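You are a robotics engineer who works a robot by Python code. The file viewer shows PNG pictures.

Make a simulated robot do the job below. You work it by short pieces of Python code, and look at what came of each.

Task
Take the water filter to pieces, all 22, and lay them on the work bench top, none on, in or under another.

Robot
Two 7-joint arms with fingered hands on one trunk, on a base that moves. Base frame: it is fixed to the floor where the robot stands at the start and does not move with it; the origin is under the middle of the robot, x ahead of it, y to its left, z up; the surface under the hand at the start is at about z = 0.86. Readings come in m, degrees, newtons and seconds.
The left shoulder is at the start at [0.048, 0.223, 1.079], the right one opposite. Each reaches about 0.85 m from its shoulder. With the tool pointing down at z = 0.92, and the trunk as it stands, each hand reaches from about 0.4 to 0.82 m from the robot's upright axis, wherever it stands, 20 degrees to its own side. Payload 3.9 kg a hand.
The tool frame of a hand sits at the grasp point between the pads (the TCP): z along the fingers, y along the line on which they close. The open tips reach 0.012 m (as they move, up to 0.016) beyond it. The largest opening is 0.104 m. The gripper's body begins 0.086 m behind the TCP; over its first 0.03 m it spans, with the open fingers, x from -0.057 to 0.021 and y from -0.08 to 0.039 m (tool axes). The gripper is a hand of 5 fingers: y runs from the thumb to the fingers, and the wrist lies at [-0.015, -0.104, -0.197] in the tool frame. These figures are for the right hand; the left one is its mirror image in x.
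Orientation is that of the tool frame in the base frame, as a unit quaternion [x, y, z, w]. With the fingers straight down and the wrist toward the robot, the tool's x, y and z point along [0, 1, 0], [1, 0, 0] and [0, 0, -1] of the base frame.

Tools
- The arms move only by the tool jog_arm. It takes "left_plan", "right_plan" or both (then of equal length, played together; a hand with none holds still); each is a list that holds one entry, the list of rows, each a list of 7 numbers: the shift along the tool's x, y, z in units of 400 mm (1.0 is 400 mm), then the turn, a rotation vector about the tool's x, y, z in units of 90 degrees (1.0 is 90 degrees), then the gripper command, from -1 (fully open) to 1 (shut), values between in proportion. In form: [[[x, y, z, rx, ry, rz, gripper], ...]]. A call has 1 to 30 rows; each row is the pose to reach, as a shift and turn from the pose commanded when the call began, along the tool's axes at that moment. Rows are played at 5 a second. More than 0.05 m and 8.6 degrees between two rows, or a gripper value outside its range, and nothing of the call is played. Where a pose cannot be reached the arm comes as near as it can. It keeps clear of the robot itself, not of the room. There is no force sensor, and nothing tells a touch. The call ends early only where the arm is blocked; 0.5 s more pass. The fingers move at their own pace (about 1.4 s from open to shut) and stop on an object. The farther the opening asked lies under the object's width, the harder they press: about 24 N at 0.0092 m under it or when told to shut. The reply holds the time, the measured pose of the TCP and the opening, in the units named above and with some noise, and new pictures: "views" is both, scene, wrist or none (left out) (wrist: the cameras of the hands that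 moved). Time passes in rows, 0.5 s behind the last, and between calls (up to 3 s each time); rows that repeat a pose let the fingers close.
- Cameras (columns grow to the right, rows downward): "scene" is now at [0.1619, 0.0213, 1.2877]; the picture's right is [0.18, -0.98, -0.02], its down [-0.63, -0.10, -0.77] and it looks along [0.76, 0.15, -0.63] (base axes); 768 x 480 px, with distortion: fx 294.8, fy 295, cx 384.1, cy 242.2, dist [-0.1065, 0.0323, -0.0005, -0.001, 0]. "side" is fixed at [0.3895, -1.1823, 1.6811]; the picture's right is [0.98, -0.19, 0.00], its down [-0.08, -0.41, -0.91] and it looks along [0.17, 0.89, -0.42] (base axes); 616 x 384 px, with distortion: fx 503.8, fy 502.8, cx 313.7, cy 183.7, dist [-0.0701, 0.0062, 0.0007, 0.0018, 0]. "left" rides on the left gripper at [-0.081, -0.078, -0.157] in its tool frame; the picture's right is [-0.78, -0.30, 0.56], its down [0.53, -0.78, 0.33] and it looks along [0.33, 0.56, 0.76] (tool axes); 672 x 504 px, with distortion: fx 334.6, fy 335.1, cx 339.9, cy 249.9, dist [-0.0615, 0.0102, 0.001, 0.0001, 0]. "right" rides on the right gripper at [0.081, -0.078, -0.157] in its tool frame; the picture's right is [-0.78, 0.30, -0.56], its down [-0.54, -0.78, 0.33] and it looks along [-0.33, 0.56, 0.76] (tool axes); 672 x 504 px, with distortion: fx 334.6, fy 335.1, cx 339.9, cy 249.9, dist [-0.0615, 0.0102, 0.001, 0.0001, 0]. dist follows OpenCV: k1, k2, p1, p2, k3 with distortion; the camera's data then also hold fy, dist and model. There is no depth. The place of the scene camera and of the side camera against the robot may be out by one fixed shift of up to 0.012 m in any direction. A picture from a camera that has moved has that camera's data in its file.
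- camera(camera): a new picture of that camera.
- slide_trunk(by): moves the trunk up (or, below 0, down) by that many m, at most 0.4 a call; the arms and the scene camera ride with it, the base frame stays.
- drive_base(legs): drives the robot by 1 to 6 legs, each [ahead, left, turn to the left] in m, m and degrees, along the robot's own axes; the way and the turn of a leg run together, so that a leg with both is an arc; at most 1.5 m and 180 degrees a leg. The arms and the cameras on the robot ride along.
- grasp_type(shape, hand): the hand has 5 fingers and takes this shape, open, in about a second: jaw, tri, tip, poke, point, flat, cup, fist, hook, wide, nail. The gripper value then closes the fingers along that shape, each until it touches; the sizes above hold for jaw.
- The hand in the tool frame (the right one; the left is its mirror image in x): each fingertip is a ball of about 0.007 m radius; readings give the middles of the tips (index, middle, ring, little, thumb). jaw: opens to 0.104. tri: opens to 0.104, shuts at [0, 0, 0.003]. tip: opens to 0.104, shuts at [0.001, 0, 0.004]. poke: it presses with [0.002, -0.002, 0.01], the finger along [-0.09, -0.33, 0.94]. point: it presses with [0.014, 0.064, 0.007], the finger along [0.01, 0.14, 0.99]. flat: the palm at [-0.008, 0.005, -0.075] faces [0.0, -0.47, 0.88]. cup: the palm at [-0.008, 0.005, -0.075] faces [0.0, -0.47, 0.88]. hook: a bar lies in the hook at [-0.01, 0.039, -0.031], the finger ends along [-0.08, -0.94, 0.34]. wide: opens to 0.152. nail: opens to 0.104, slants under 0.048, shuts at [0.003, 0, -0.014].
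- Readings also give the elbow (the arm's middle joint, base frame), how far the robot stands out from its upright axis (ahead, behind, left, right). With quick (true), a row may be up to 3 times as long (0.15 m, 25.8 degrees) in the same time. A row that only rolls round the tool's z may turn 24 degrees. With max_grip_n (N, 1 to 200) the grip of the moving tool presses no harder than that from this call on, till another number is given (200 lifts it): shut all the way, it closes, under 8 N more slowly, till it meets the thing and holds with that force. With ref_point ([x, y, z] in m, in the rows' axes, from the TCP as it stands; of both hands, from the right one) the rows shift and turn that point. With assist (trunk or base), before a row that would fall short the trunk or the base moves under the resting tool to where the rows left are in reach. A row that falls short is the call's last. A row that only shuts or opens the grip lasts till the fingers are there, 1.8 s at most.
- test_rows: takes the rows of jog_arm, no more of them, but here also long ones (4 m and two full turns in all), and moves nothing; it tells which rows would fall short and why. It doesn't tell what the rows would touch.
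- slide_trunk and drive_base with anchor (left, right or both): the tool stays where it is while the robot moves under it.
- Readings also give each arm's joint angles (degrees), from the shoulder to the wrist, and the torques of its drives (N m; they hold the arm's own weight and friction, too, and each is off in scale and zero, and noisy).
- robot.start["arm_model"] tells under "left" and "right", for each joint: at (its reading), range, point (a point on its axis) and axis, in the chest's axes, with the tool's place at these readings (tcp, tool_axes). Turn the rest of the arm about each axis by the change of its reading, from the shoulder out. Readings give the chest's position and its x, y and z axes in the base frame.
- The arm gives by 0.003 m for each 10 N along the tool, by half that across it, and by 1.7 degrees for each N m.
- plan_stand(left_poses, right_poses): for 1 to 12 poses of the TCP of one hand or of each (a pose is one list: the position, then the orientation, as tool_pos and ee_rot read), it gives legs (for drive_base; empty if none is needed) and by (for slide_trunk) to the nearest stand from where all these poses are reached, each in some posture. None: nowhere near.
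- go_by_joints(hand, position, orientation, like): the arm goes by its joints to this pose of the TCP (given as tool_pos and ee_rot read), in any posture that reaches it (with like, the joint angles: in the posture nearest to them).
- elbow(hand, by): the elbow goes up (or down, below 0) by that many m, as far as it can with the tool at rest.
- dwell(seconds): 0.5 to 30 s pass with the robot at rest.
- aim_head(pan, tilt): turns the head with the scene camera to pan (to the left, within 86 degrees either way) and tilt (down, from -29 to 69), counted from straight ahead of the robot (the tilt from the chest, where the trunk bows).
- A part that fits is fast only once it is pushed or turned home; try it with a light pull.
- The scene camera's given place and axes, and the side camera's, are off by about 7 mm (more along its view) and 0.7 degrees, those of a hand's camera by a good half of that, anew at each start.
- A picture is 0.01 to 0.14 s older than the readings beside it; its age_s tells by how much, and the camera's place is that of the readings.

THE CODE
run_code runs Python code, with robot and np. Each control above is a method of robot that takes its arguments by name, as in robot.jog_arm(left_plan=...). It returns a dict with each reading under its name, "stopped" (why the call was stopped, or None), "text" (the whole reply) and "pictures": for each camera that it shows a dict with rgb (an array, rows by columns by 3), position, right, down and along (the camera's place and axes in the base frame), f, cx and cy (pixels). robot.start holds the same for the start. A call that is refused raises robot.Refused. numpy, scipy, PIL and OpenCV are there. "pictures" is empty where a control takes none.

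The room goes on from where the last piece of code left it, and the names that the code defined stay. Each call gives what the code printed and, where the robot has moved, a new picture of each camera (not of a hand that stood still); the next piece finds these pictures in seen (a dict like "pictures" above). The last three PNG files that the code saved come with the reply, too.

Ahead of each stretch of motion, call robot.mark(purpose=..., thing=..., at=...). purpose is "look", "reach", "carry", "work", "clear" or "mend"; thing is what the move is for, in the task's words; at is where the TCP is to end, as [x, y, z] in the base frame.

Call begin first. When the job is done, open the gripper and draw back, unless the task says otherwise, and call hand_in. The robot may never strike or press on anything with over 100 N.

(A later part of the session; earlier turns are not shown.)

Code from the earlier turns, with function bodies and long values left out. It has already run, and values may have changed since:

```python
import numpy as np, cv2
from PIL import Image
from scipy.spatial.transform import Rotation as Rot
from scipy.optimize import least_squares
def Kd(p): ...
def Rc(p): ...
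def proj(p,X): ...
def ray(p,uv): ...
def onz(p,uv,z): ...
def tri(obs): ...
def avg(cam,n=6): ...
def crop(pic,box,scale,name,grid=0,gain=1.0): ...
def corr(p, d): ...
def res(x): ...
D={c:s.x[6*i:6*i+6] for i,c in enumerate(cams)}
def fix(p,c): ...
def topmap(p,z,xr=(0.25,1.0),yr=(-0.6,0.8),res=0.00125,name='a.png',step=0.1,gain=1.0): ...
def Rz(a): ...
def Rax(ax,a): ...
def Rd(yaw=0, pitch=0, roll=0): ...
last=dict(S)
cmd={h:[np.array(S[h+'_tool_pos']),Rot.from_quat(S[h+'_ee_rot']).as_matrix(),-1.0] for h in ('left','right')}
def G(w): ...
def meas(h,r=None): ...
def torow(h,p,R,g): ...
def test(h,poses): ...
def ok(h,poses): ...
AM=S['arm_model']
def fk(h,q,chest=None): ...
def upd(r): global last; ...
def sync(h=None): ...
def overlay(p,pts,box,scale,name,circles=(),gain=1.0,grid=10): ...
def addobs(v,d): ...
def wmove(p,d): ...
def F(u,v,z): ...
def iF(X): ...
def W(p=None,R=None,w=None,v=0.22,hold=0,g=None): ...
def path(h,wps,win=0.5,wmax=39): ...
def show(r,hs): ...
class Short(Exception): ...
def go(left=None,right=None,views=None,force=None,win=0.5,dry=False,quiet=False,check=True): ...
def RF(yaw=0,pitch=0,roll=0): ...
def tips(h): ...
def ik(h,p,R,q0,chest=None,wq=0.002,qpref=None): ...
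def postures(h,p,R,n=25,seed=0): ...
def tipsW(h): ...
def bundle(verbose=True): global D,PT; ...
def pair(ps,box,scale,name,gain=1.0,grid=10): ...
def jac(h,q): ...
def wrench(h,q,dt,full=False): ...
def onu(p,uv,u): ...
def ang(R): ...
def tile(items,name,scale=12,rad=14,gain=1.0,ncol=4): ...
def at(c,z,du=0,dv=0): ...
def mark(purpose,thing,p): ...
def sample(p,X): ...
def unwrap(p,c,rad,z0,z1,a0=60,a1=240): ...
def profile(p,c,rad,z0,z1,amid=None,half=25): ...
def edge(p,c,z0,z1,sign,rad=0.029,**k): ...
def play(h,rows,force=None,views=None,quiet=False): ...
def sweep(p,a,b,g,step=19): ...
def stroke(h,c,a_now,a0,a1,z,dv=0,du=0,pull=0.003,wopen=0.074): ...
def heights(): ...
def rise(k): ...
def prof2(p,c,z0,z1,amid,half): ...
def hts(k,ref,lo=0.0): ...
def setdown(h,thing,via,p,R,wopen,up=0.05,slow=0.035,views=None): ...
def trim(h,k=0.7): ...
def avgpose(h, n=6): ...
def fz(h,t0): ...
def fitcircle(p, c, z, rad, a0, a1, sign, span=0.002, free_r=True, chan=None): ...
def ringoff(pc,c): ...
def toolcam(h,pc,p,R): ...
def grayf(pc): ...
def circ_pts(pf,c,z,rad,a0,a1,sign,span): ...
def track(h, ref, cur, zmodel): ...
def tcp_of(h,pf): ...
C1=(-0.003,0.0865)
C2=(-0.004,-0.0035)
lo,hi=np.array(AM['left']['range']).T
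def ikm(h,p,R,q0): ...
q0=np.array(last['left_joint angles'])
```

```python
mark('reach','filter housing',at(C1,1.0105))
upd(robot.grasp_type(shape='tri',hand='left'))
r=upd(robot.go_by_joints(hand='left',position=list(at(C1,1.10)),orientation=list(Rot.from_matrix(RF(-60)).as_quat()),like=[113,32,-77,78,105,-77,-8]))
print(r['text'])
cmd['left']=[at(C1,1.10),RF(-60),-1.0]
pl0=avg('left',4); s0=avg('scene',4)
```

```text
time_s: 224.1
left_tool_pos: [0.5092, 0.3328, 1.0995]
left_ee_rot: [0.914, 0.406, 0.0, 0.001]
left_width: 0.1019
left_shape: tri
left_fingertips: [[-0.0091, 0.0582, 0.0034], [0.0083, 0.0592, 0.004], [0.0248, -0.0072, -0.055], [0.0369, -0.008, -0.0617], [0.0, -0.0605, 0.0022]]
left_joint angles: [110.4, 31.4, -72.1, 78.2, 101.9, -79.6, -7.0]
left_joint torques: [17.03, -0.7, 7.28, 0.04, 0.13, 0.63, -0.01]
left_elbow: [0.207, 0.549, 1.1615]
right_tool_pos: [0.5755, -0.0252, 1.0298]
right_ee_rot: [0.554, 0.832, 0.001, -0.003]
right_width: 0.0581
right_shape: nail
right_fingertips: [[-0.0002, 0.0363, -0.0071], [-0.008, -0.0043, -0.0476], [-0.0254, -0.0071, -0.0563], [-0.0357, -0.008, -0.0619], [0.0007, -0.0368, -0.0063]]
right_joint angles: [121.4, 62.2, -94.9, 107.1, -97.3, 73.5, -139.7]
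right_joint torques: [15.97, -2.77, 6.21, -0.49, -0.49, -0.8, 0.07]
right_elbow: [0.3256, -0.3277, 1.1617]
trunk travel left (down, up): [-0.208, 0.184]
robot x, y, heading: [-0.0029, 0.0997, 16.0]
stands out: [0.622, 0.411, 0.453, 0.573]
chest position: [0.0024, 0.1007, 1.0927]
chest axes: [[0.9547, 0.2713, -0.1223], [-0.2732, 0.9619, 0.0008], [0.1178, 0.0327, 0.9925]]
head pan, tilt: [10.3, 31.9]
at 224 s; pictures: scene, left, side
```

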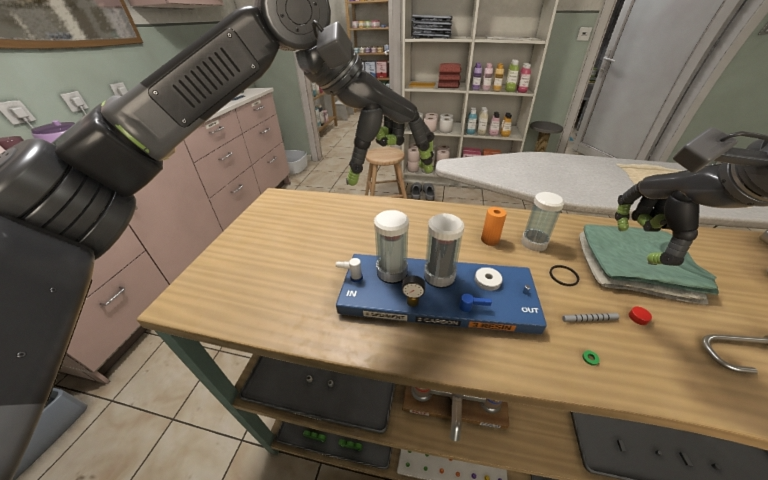

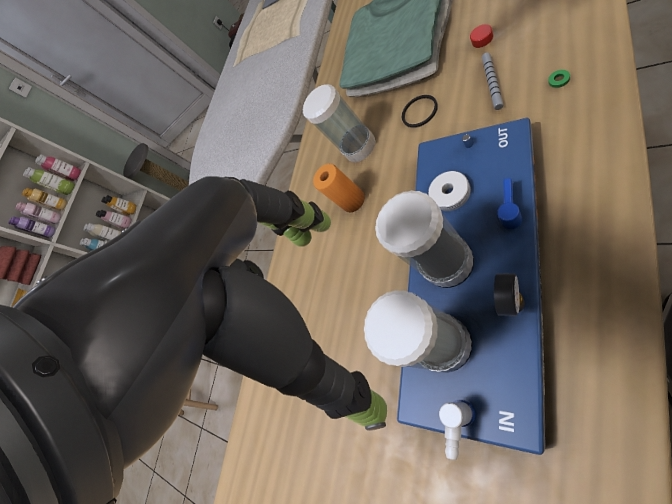

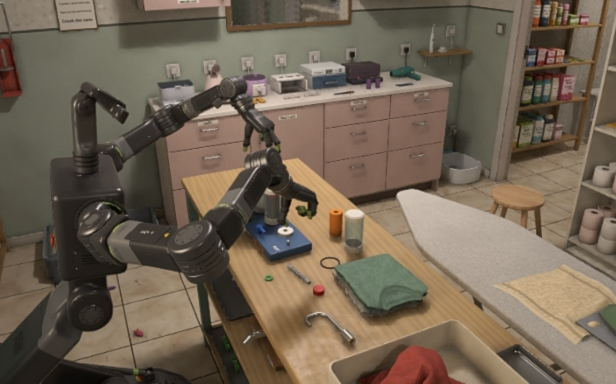

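```python
pl=fix(pl0,'left'); s1=fix(s0,'scene')
for nm,c in (('C1',C1),('C2',C2)):
    print(nm,fitcircle(pl,c,1.0143,0.028,-70,110,-1,span=0.006))
print('boss3',fitcircle(pl,(-0.0048,-0.0937),0.9025,0.0242,-170,60,-1,span=0.006))
```

```text
C1 (array([-0.00066916,  0.08607528]), np.float64(0.028685885096402002), np.float64(0.00019682045791620718))
C2 (array([-0.00163939, -0.00296606]), np.float64(0.028589590225834263), np.float64(0.0002193472474385634))
boss3 (array([-0.0025449 , -0.09437321]), np.float64(0.023456560485192457), np.float64(0.0004997972605777657))
at 224 s; pictures: none, as the robot has not moved
```

```python
pt=toolcam('left',pl0,*cmd['left'][:2])
for nm,c in (('C1',C1),('C2',C2)):
    print(nm,fitcircle(pt,c,1.0143,0.028,-70,110,-1,span=0.006))
T=cmd['left'][0]+np.array(last['left_fingertips'])@cmd['left'][1].T
overlay(pt,list(T),(260,170,480,470),4,'a.png',circles=[(at(C1,1.0143),0.029),(at(C2,1.0143),0.029),(at((-0.0048,-0.0937),0.9025),0.0242)],gain=1.2)
overlay(s1,list(T),(330,110,520,310),5,'b.png',circles=[(at(C1,1.0143),0.029),(at(C2,1.0143),0.029),(at((-0.0048,-0.0937),0.9025),0.0242)],gain=1.0)
print(D)
```

```text
C1 (array([-0.00082969,  0.08876328]), np.float64(0.0283567609024655), np.float64(0.0001500468064124353))
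C2 (array([-0.0022827 ,  0.00066063]), np.float64(0.028168512166998297), np.float64(0.00021603356598983483))
{'scene': array([-0.00345984,  0.00623381,  0.00598163,  0.00023709,  0.00457202,  0.00627312]), 'side': array([ 0.00075202,  0.00297061, -0.00142021,  0.00326225,  0.00192776,  0.00712463]), 'left': array([ 0.00251141,  0.00408801,  0.0004289 , -0.00885888,  0.01018947,  0.00596409]), 'right': array([ 0.00036661,  0.00267021, -0.00383041,  0.00303881,  0.00316031,  0.01142032])}
at 224 s; pictures: a.png, b.png
```

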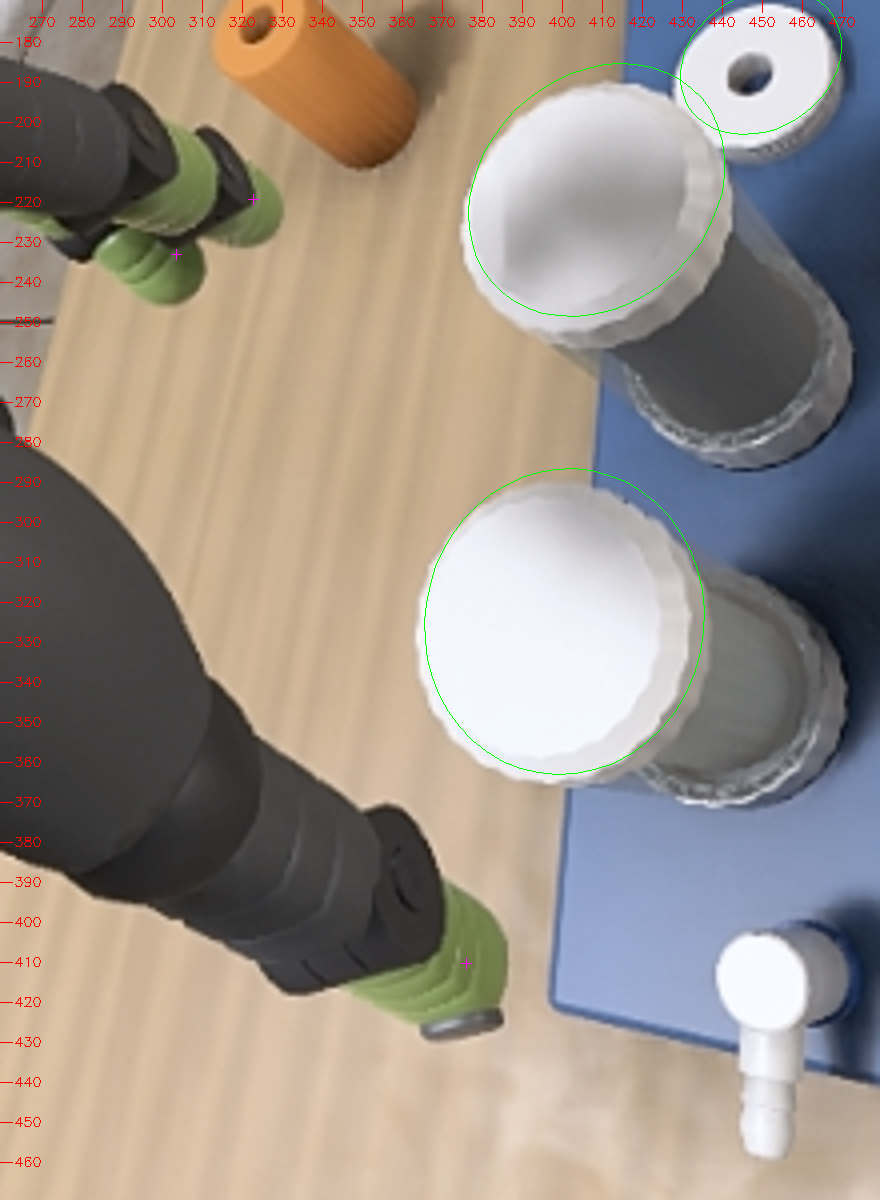

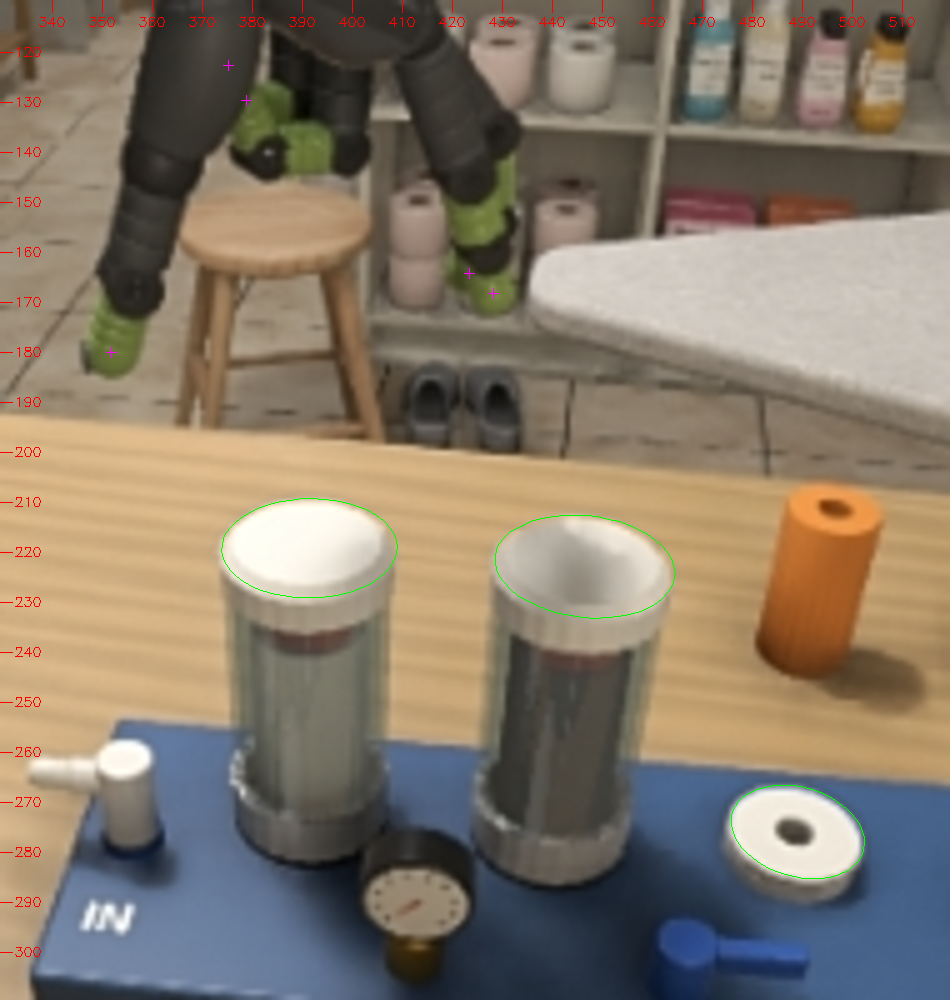

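```python
c1=(-0.0025,0.087)
t=test('left',[(at(c1,1.05),RF(-100)),(at(c1,1.03),RF(-120)),(at(c1,1.0105),RF(-120))]+[(at(c1,1.0115),RF(a)) for a in range(-100,71,10)])
print(t['text'][:600])
r=go(left=[W(at(c1,1.035),RF(-120),w=0.074),W(at(c1,1.0105),v=0.08)])
pl1=avg('left',3); s1=fix(avg('scene',3),'scene')
overlay(s1,list(tipsW('left')),(340,170,480,290),7,'b.png',circles=[(at(C1,1.0143),0.029),(at(C2,1.0143),0.029)])
print(tips('left'))
```

```text
every row is in reach
left fingertips at the last pose, as now bent (base frame): [[0.521, 0.392, 1.008], [0.503, 0.393, 1.007], [0.484, 0.328, 1.066], [0.472, 0.327, 1.073], [0.507, 0.274, 1.009]]
t227.1 left F [-0.0017  0.0861  1.0111] err mm [ 0.8 -0.9  0.6] deg [0.  0.1 0.2] w 0.074 q [100.5, 17.4, -69.1, 49.7, 116.3, -103.3, -76.0] tq [19.67, -0.2, 5.59, 1.8, 0.68, 0.18, 0.08]
[[-0.0318  0.0529  1.0069]
 [-0.0152  0.044   1.008 ]
 [ 0.0231  0.0799  1.0668]
 [ 0.0334  0.0749  1.0733]
 [ 0.0208  0.1252  1.0084]]
at 227 s; pictures: scene, left, side, b.png
```

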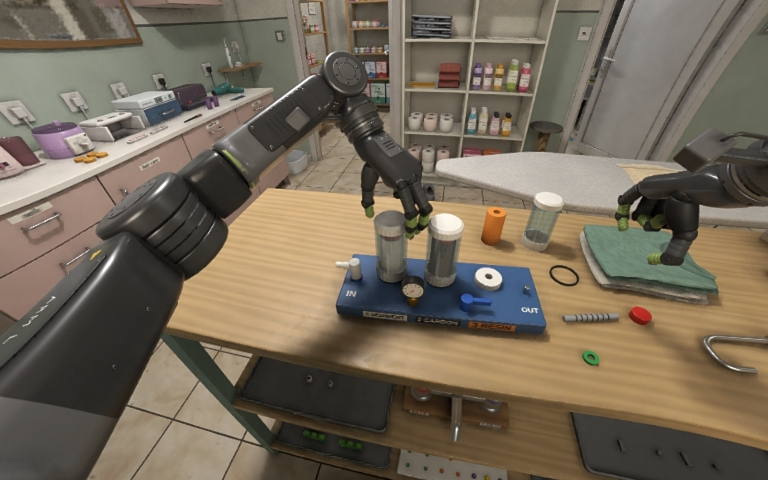

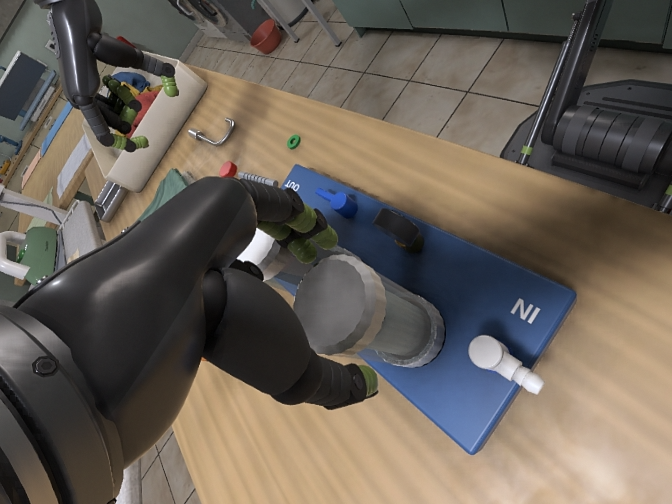

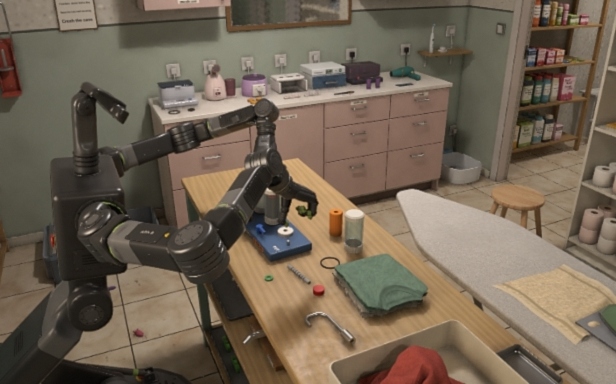

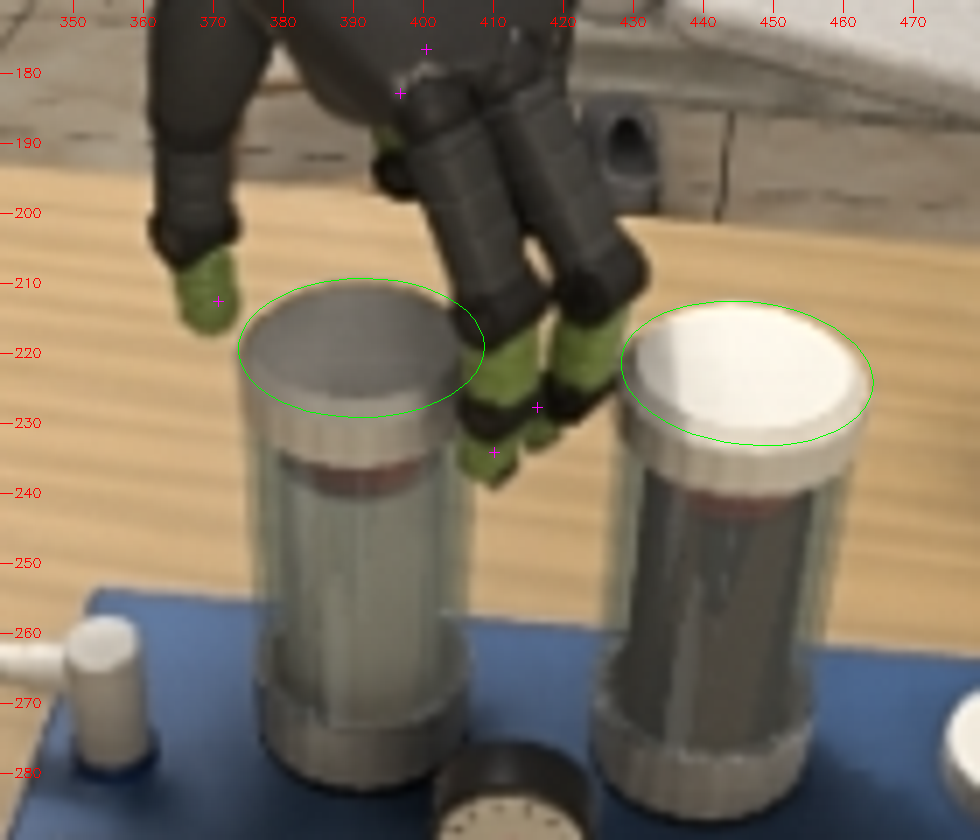

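```python
p,R=cmd['left'][:2]
def onplane(pic,uv,p0,n):
    o=np.array(pic['position']); d=np.ravel(ray(pic,uv)); 
    return o+d*((p0-o)@n)/(d@n)
for nm,uv,x in (('idx tip',(409.5,235),-0.009),('idx DIP',(410,229.5),-0.009),('idx PIP',(411,213),-0.009),('mid tip',(416.5,230),0.008),('mid DIP',(422,226),0.008),('mid PIP',(425,208.5),0.008),('th tip',(369,213),0),('th IP',(367,203),0)):
    X=onplane(s1,uv,p+R[:,0]*x,R[:,0]); print(nm,((X-p)@R).round(4))
pr=avg('right',3)
crop(pl1,(240,170,400,330),6,'a.png',10,1.5)
Image.fromarray(pr['rgb']).save('c.png')
print(last['left_fingertips'])
```

```text
idx tip [-0.009   0.0436  0.0053]
idx DIP [-0.009   0.0442 -0.0057]
idx PIP [-0.009   0.0449 -0.0366]
mid tip [0.008  0.0458 0.0047]
mid DIP [ 0.008   0.0554 -0.0073]
mid PIP [ 0.008   0.0586 -0.0409]
th tip [-0.     -0.0477  0.0036]
th IP [-0.     -0.0507 -0.0157]
[[-0.0096, 0.0438, 0.0042], [0.0092, 0.0432, 0.0031], [0.0245, -0.007, -0.0558], [0.0359, -0.0078, -0.0623], [0.0001, -0.0451, 0.0027]]
at 227 s; pictures: a.png, c.png
```

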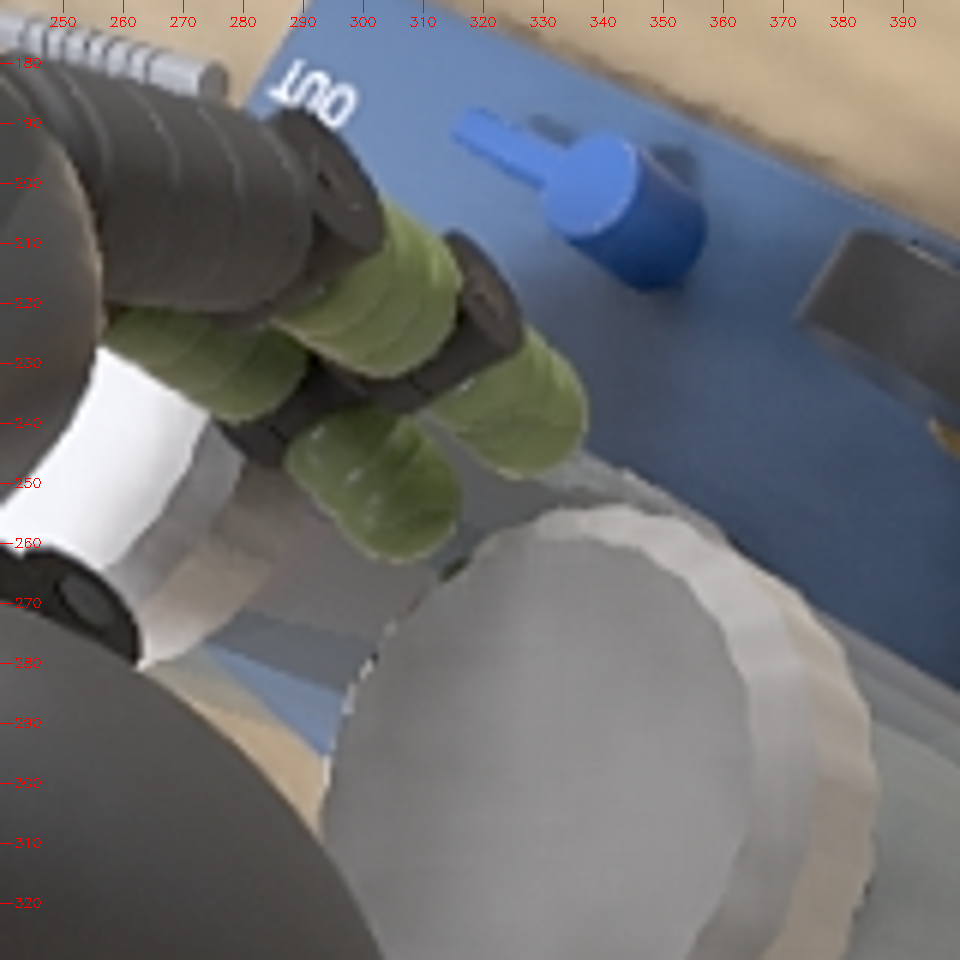

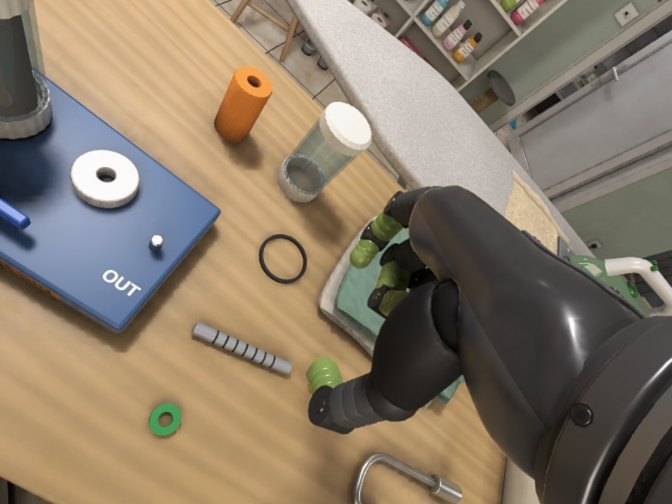

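```python
mark('work','filter housing',at(c1,1.0105))
t_open=np.array(last['left_joint torques'])
r=play('left',[(at(c1,1.0105),RF(-120),1.0)],force=20)
s2=fix(avg('scene',4),'scene'); pl2=avg('left',3)
overlay(s2,list(tipsW('left')),(340,170,480,290),7,'b.png',circles=[(at(C1,1.0143),0.029),(at(C2,1.0143),0.029)])
pair([pl1,pl2],(250,180,420,420),4,'a.png',gain=1.4)
print(last['left_fingertips'])
```

```text
t228.8 left F [-0.0021  0.086   1.0116] err mm [ 0.4 -1.   1.1] deg [0.  0.1 0.2] w 0.0484 q [100.5, 17.4, -69.0, 49.7, 116.3, -103.3, -76.0] tq [19.72, -0.46, 5.22, 0.97, 0.5, 0.22, 0.01]
[[-0.0087, 0.0321, 0.0042], [0.0082, 0.033, 0.0044], [0.0244, -0.0069, -0.0606], [0.0358, -0.0082, -0.0668], [0.0, -0.033, 0.0027]]
at 229 s; pictures: scene, left, side, b.png, a.png
```

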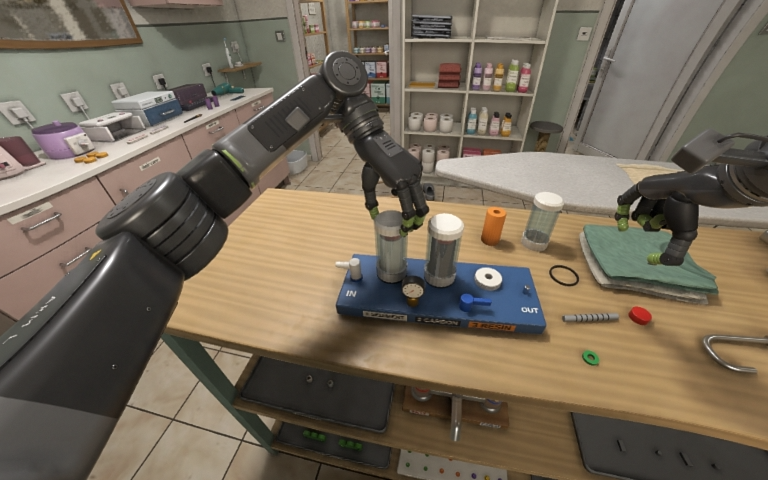

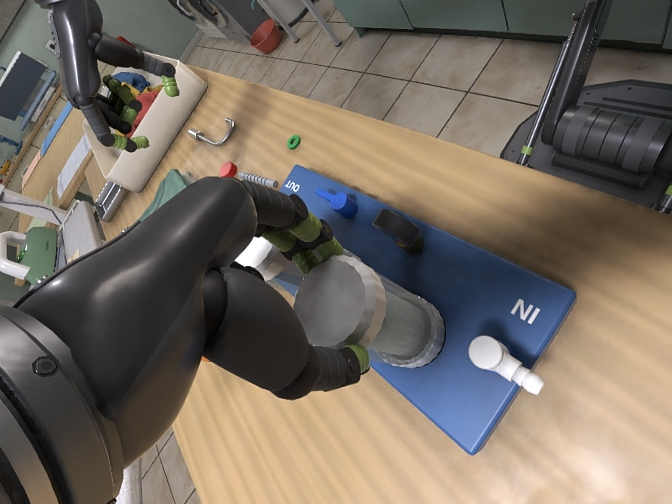

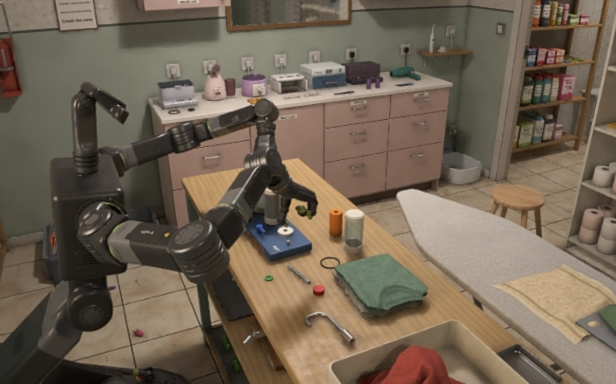

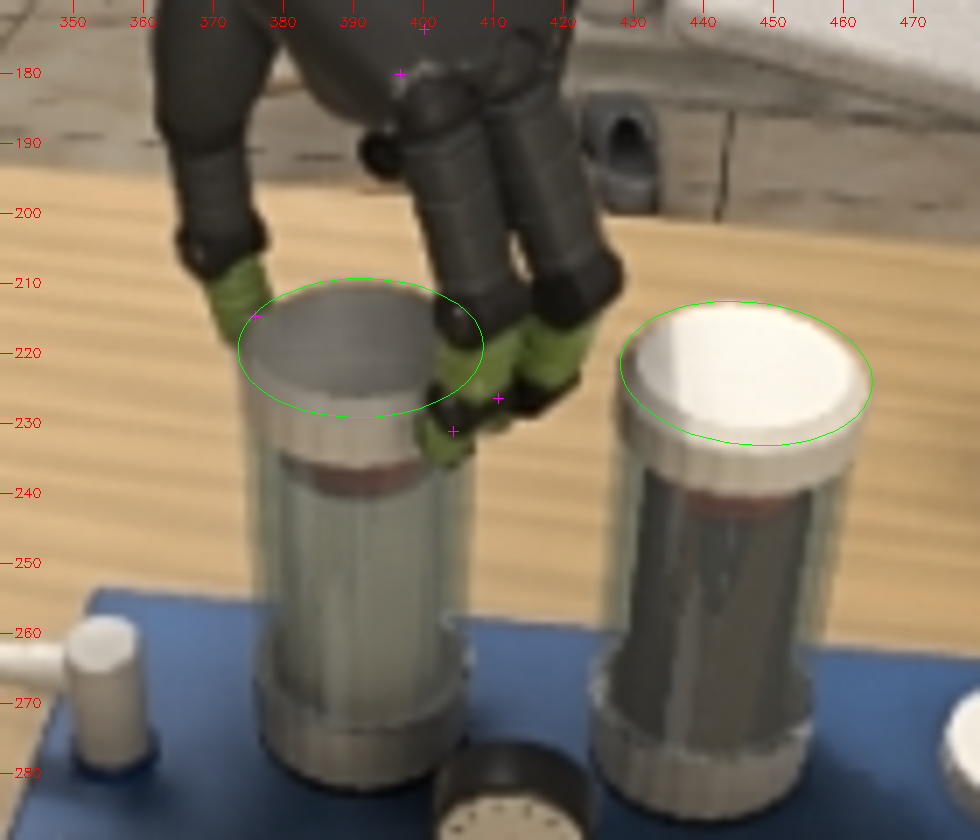

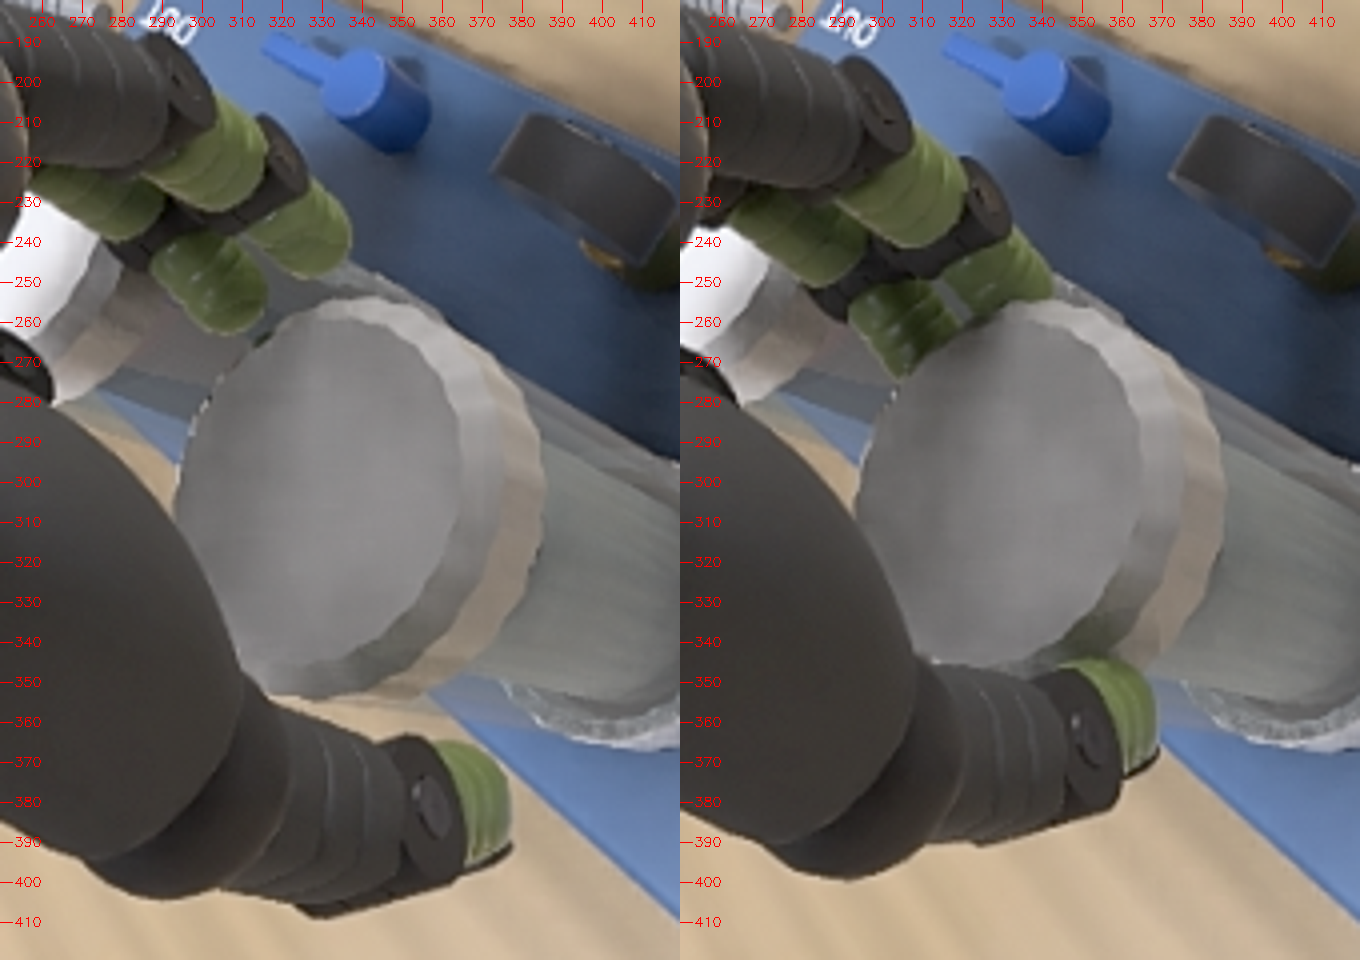

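```python
p2=at(c1,1.0125)
pA=pl2
r=play('left',[(p2,RF(-114),1.0)]+sweep(p2,-114,60,1.0))
print(last['left_fingertips'])
s3=fix(avg('scene',4),'scene')
pair([s2,s3],(350,180,480,295),5,'b.png')
```

```text
t231.7 left F [-0.0027  0.0849  1.0132] err mm [-0.2 -2.1  0.7] deg [0.  0.  0.3] w 0.0471 q [122.7, 10.4, -105.9, 78.2, 86.2, -106.3, 122.0] tq [18.39, 1.0, 5.64, -1.92, -0.42, -1.38, -0.04]
[[-0.0087, 0.0321, 0.0042], [0.0089, 0.0317, 0.0041], [0.0247, -0.004, -0.0659], [0.0371, -0.0063, -0.0705], [0.0001, -0.0338, 0.0032]]
at 232 s; pictures: scene, left, side, b.png
```

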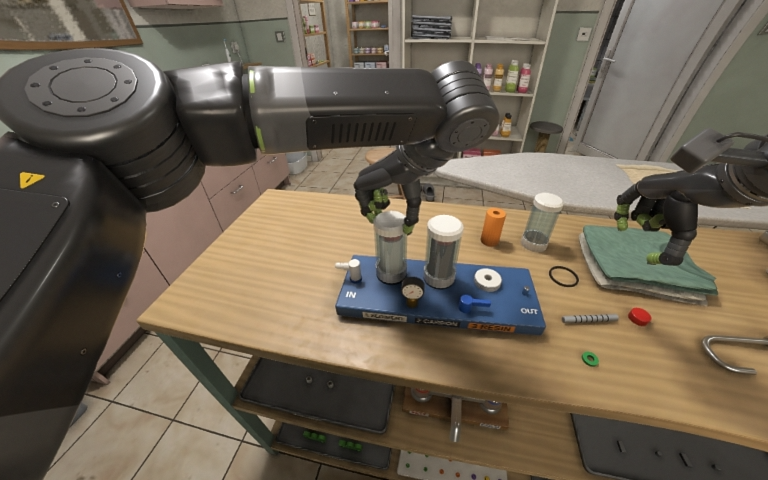

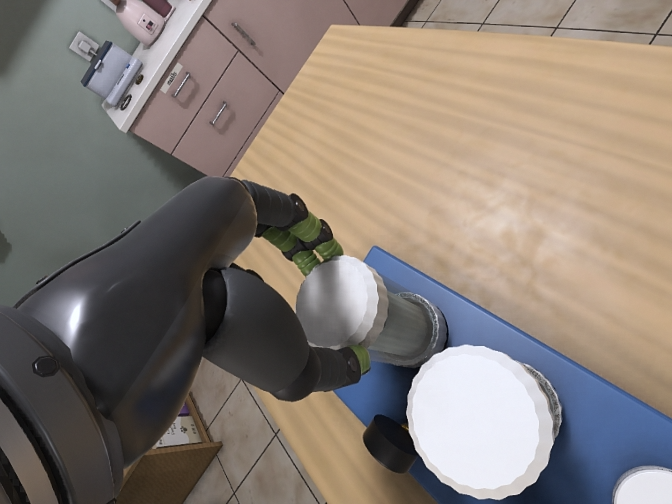

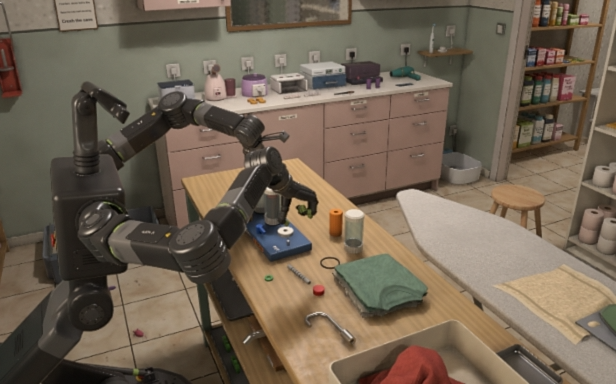

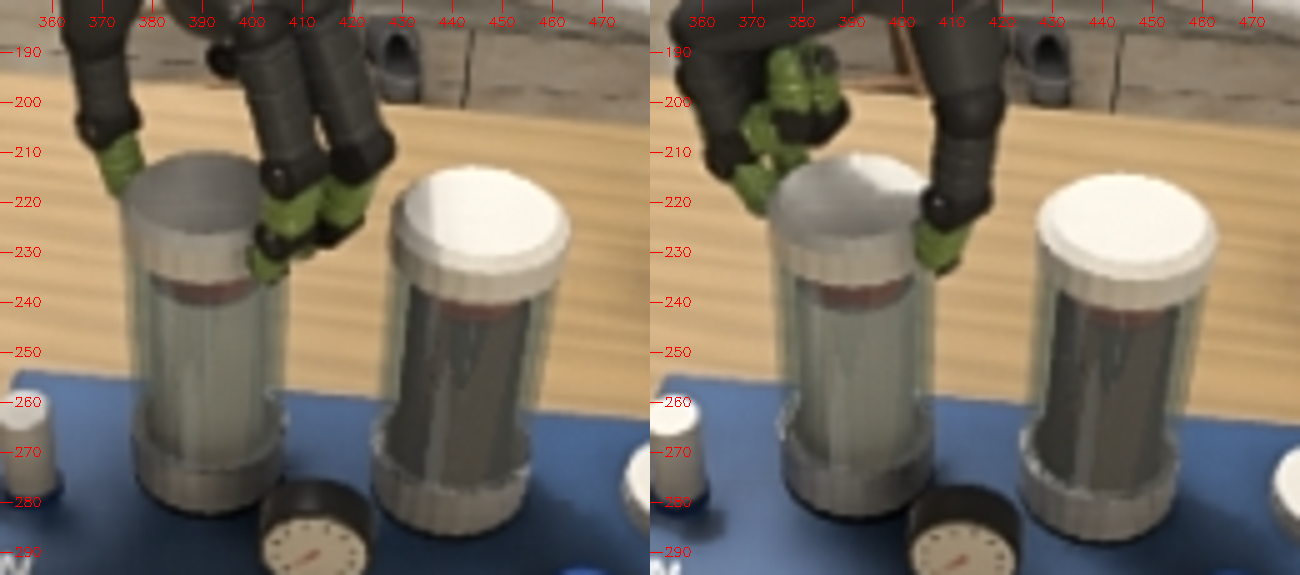

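```python
def stroke2(h,c,a_now,a0,a1,z,pull=0.002,wopen=0.072,lift=0.012):
    p=at(c,z); g=G(wopen); pu=p+[0,0,lift]
    pn=cmd[h][0].copy()
    rows=[(pn,RF(a_now),g)]*2
    if lift>0: rows+=[(pu,RF(a_now-6),g)]+sweep(pu,a_now-6,a0+3,g,step=21)+[(p,RF(a0),g)]
    else: rows+=[(p,RF(a_now-6),g)]+sweep(p,a_now-6,a0,g,step=21)
    play(h,rows,quiet=True)
    r=play(h,[(p,RF(a0),1.0)],force=20,quiet=True); z0=meas(h)[0][2]; w0=r[h+'_width']
    p2=p+[0,0,pull]
    r=play(h,[(p2,RF(a0+6),1.0)]+sweep(p2,a0+6,a1,1.0))
    print('closed at',round(z0,4),w0,'rise mm',round(1000*(meas(h)[0][2]-z0),1))
    return r
for k in (1,2,3):
    stroke2('left',c1,60,-120,60,1.0105+0.00125*k)
s4=fix(avg('scene',4),'scene')
pair([s3,s4],(350,180,480,295),5,'b.png')
```

```text
t240.0 left F [-0.0029  0.0865  1.0135] err mm [-0.4 -0.5 -0.2] deg [-0.1 -0.1 -0.1] w 0.0472 q [126.0, 9.6, -110.4, 78.2, 90.3, -102.9, 121.6] tq [17.08, 0.87, 5.56, -3.28, -0.69, -0.17, 0.13]
closed at 1.0123 0.048 rise mm 1.2
t248.1 left F [-0.002   0.0881  1.0143] err mm [ 0.5  1.1 -0.7] deg [-0.1  0.1  0.3] w 0.0474 q [126.4, 9.5, -110.5, 77.8, 90.7, -103.1, 121.6] tq [17.49, 1.6, 4.38, -2.95, -0.78, -1.0, 0.08]
closed at 1.0118 0.0509 rise mm 2.5
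t256.6 left F [-0.0019  0.0874  1.0149] err mm [ 0.6  0.4 -1.3] deg [-0.1  0.   0. ] w 0.047 q [126.6, 9.2, -111.5, 77.7, 91.2, -102.2, 121.5] tq [18.76, 0.72, 5.61, -3.5, -0.81, -0.63, 0.1]
closed at 1.0138 0.0489 rise mm 1.1
at 257 s; pictures: scene, left, side, b.png
```

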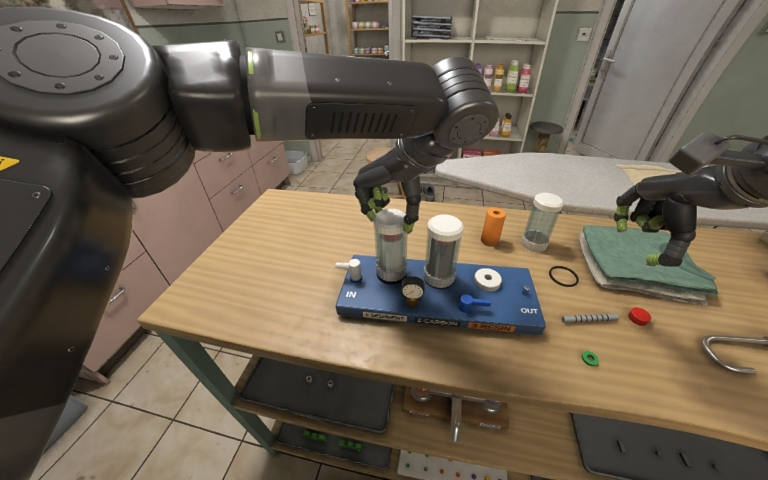

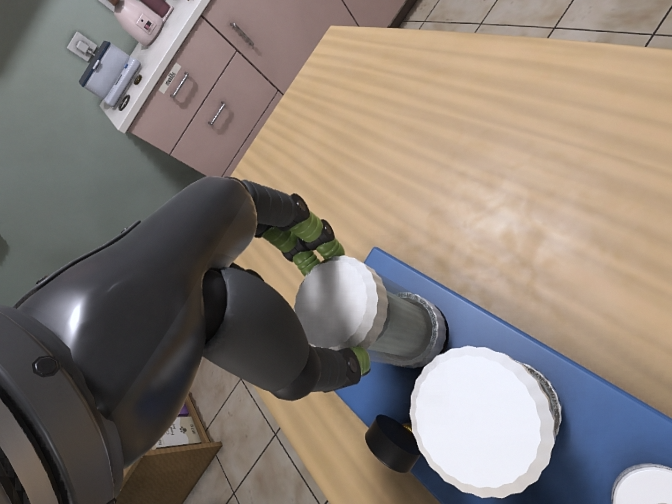

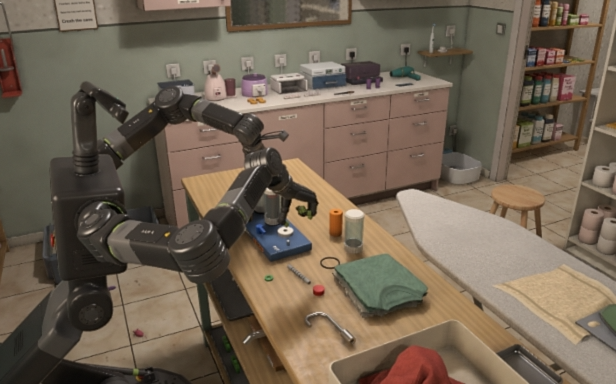

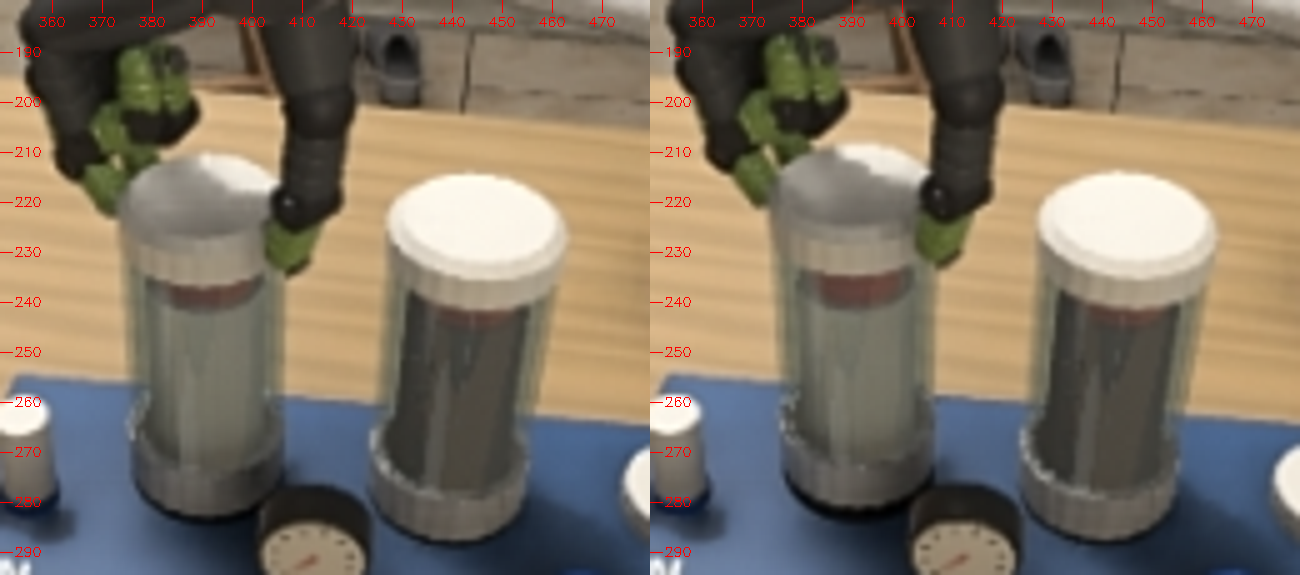

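```python
stroke2('left',c1,60,-122,64,1.0105+0.00125*4)
stroke2('left',c1,64,-122,64,1.0105+0.00125*5,pull=0.005)
s5=fix(avg('scene',4),'scene'); pl5=avg('left',3)
pair([s4,s5],(350,180,480,295),5,'b.png')
```

```text
t265.2 left F [-0.0025  0.0858  1.0162] err mm [-0.  -1.2 -1.3] deg [-0.1 -0.2  0.3] w 0.0471 q [127.5, 8.2, -111.8, 75.8, 93.0, -104.2, 124.1] tq [16.96, 0.93, 4.79, -2.47, -0.17, -1.24, -0.06]
closed at 1.0151 0.049 rise mm 1.1
t273.6 left F [-0.0026  0.0869  1.0212] err mm [-0.1 -0.1 -0.5] deg [ 0.1 -0.1 -0. ] w 0.0458 q [127.9, 7.7, -112.4, 75.0, 93.6, -104.0, 123.1] tq [17.41, 0.75, 4.98, -3.12, -0.66, -0.52, 0.09]
closed at 1.0153 0.0508 rise mm 5.9
at 274 s; pictures: scene, left, side, b.png
```

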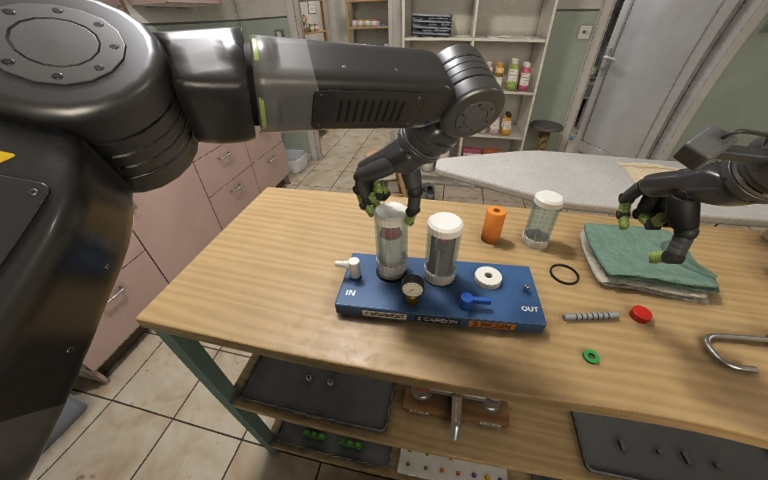

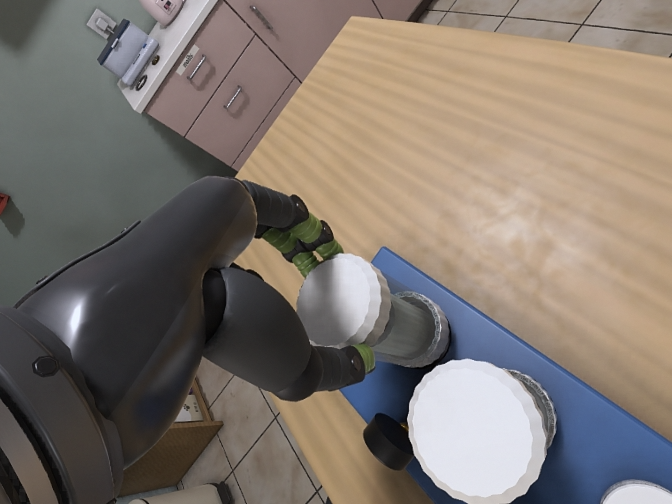

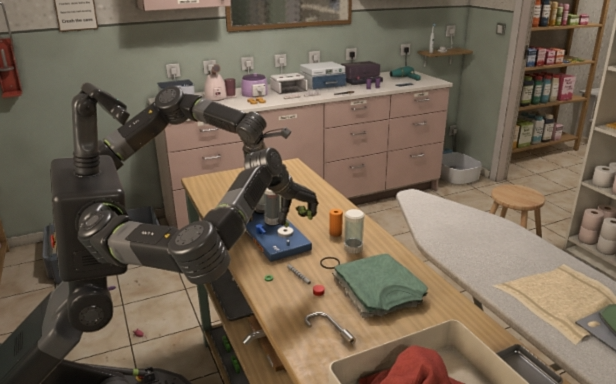

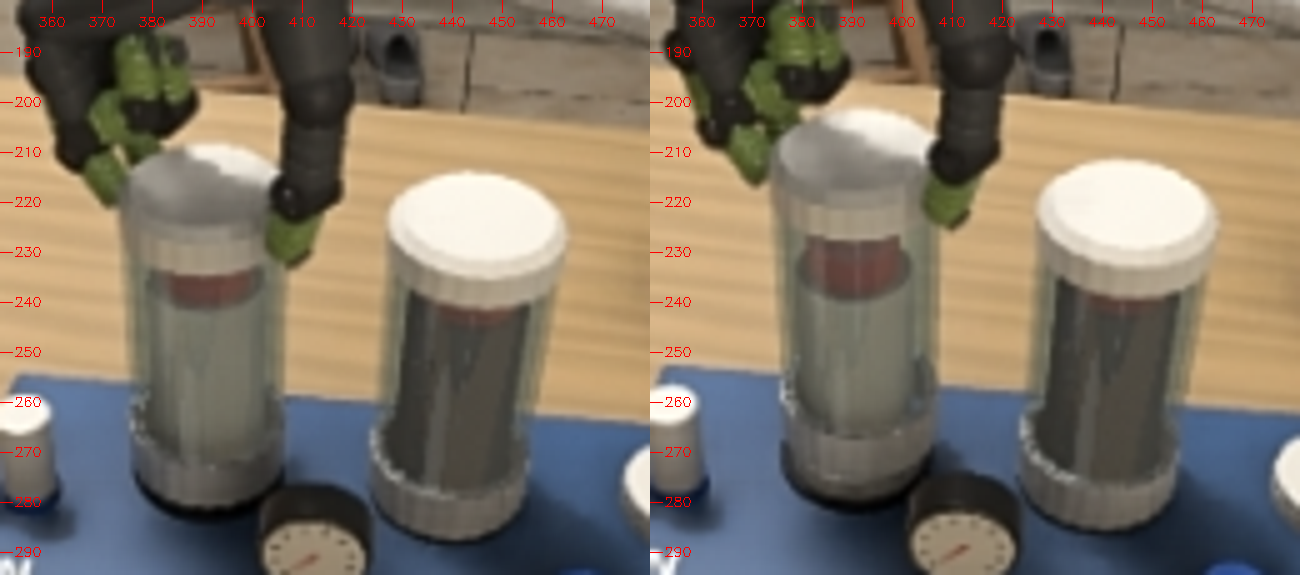

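```python
pH=F(0.17,0.44,0.9762)
mark('carry','filter housing',pH)
r=play('left',[(at(c1,z),RF(64),1.0) for z in (1.025,1.030,1.036)])
s6=fix(avg('scene',3),'scene'); pl6=avg('left',3)
pair([s5,s6],(350,170,480,295),5,'b.png')
pair([pl5,pl6],(270,220,470,400),3,'a.png')
print(go(left=[W(at(c1,1.135),RF(40),v=0.12),W(F(0.10,0.33,1.12),RF(15)),W(pH+[0,0,0.035],RF(10)),W(pH,v=0.05)],dry=True))
```

```text
t274.8 left F [-0.0028  0.0873  1.036 ] err mm [-0.3  0.3  0. ] deg [ 0.1 -0.1 -0. ] w 0.0466 q [128.9, 7.4, -111.6, 74.0, 94.0, -105.2, 121.8] tq [17.56, 0.86, 5.27, -3.68, -0.62, -0.52, 0.13]
21 rows; ok
True
at 275 s; pictures: scene, left, side, b.png, a.png
```

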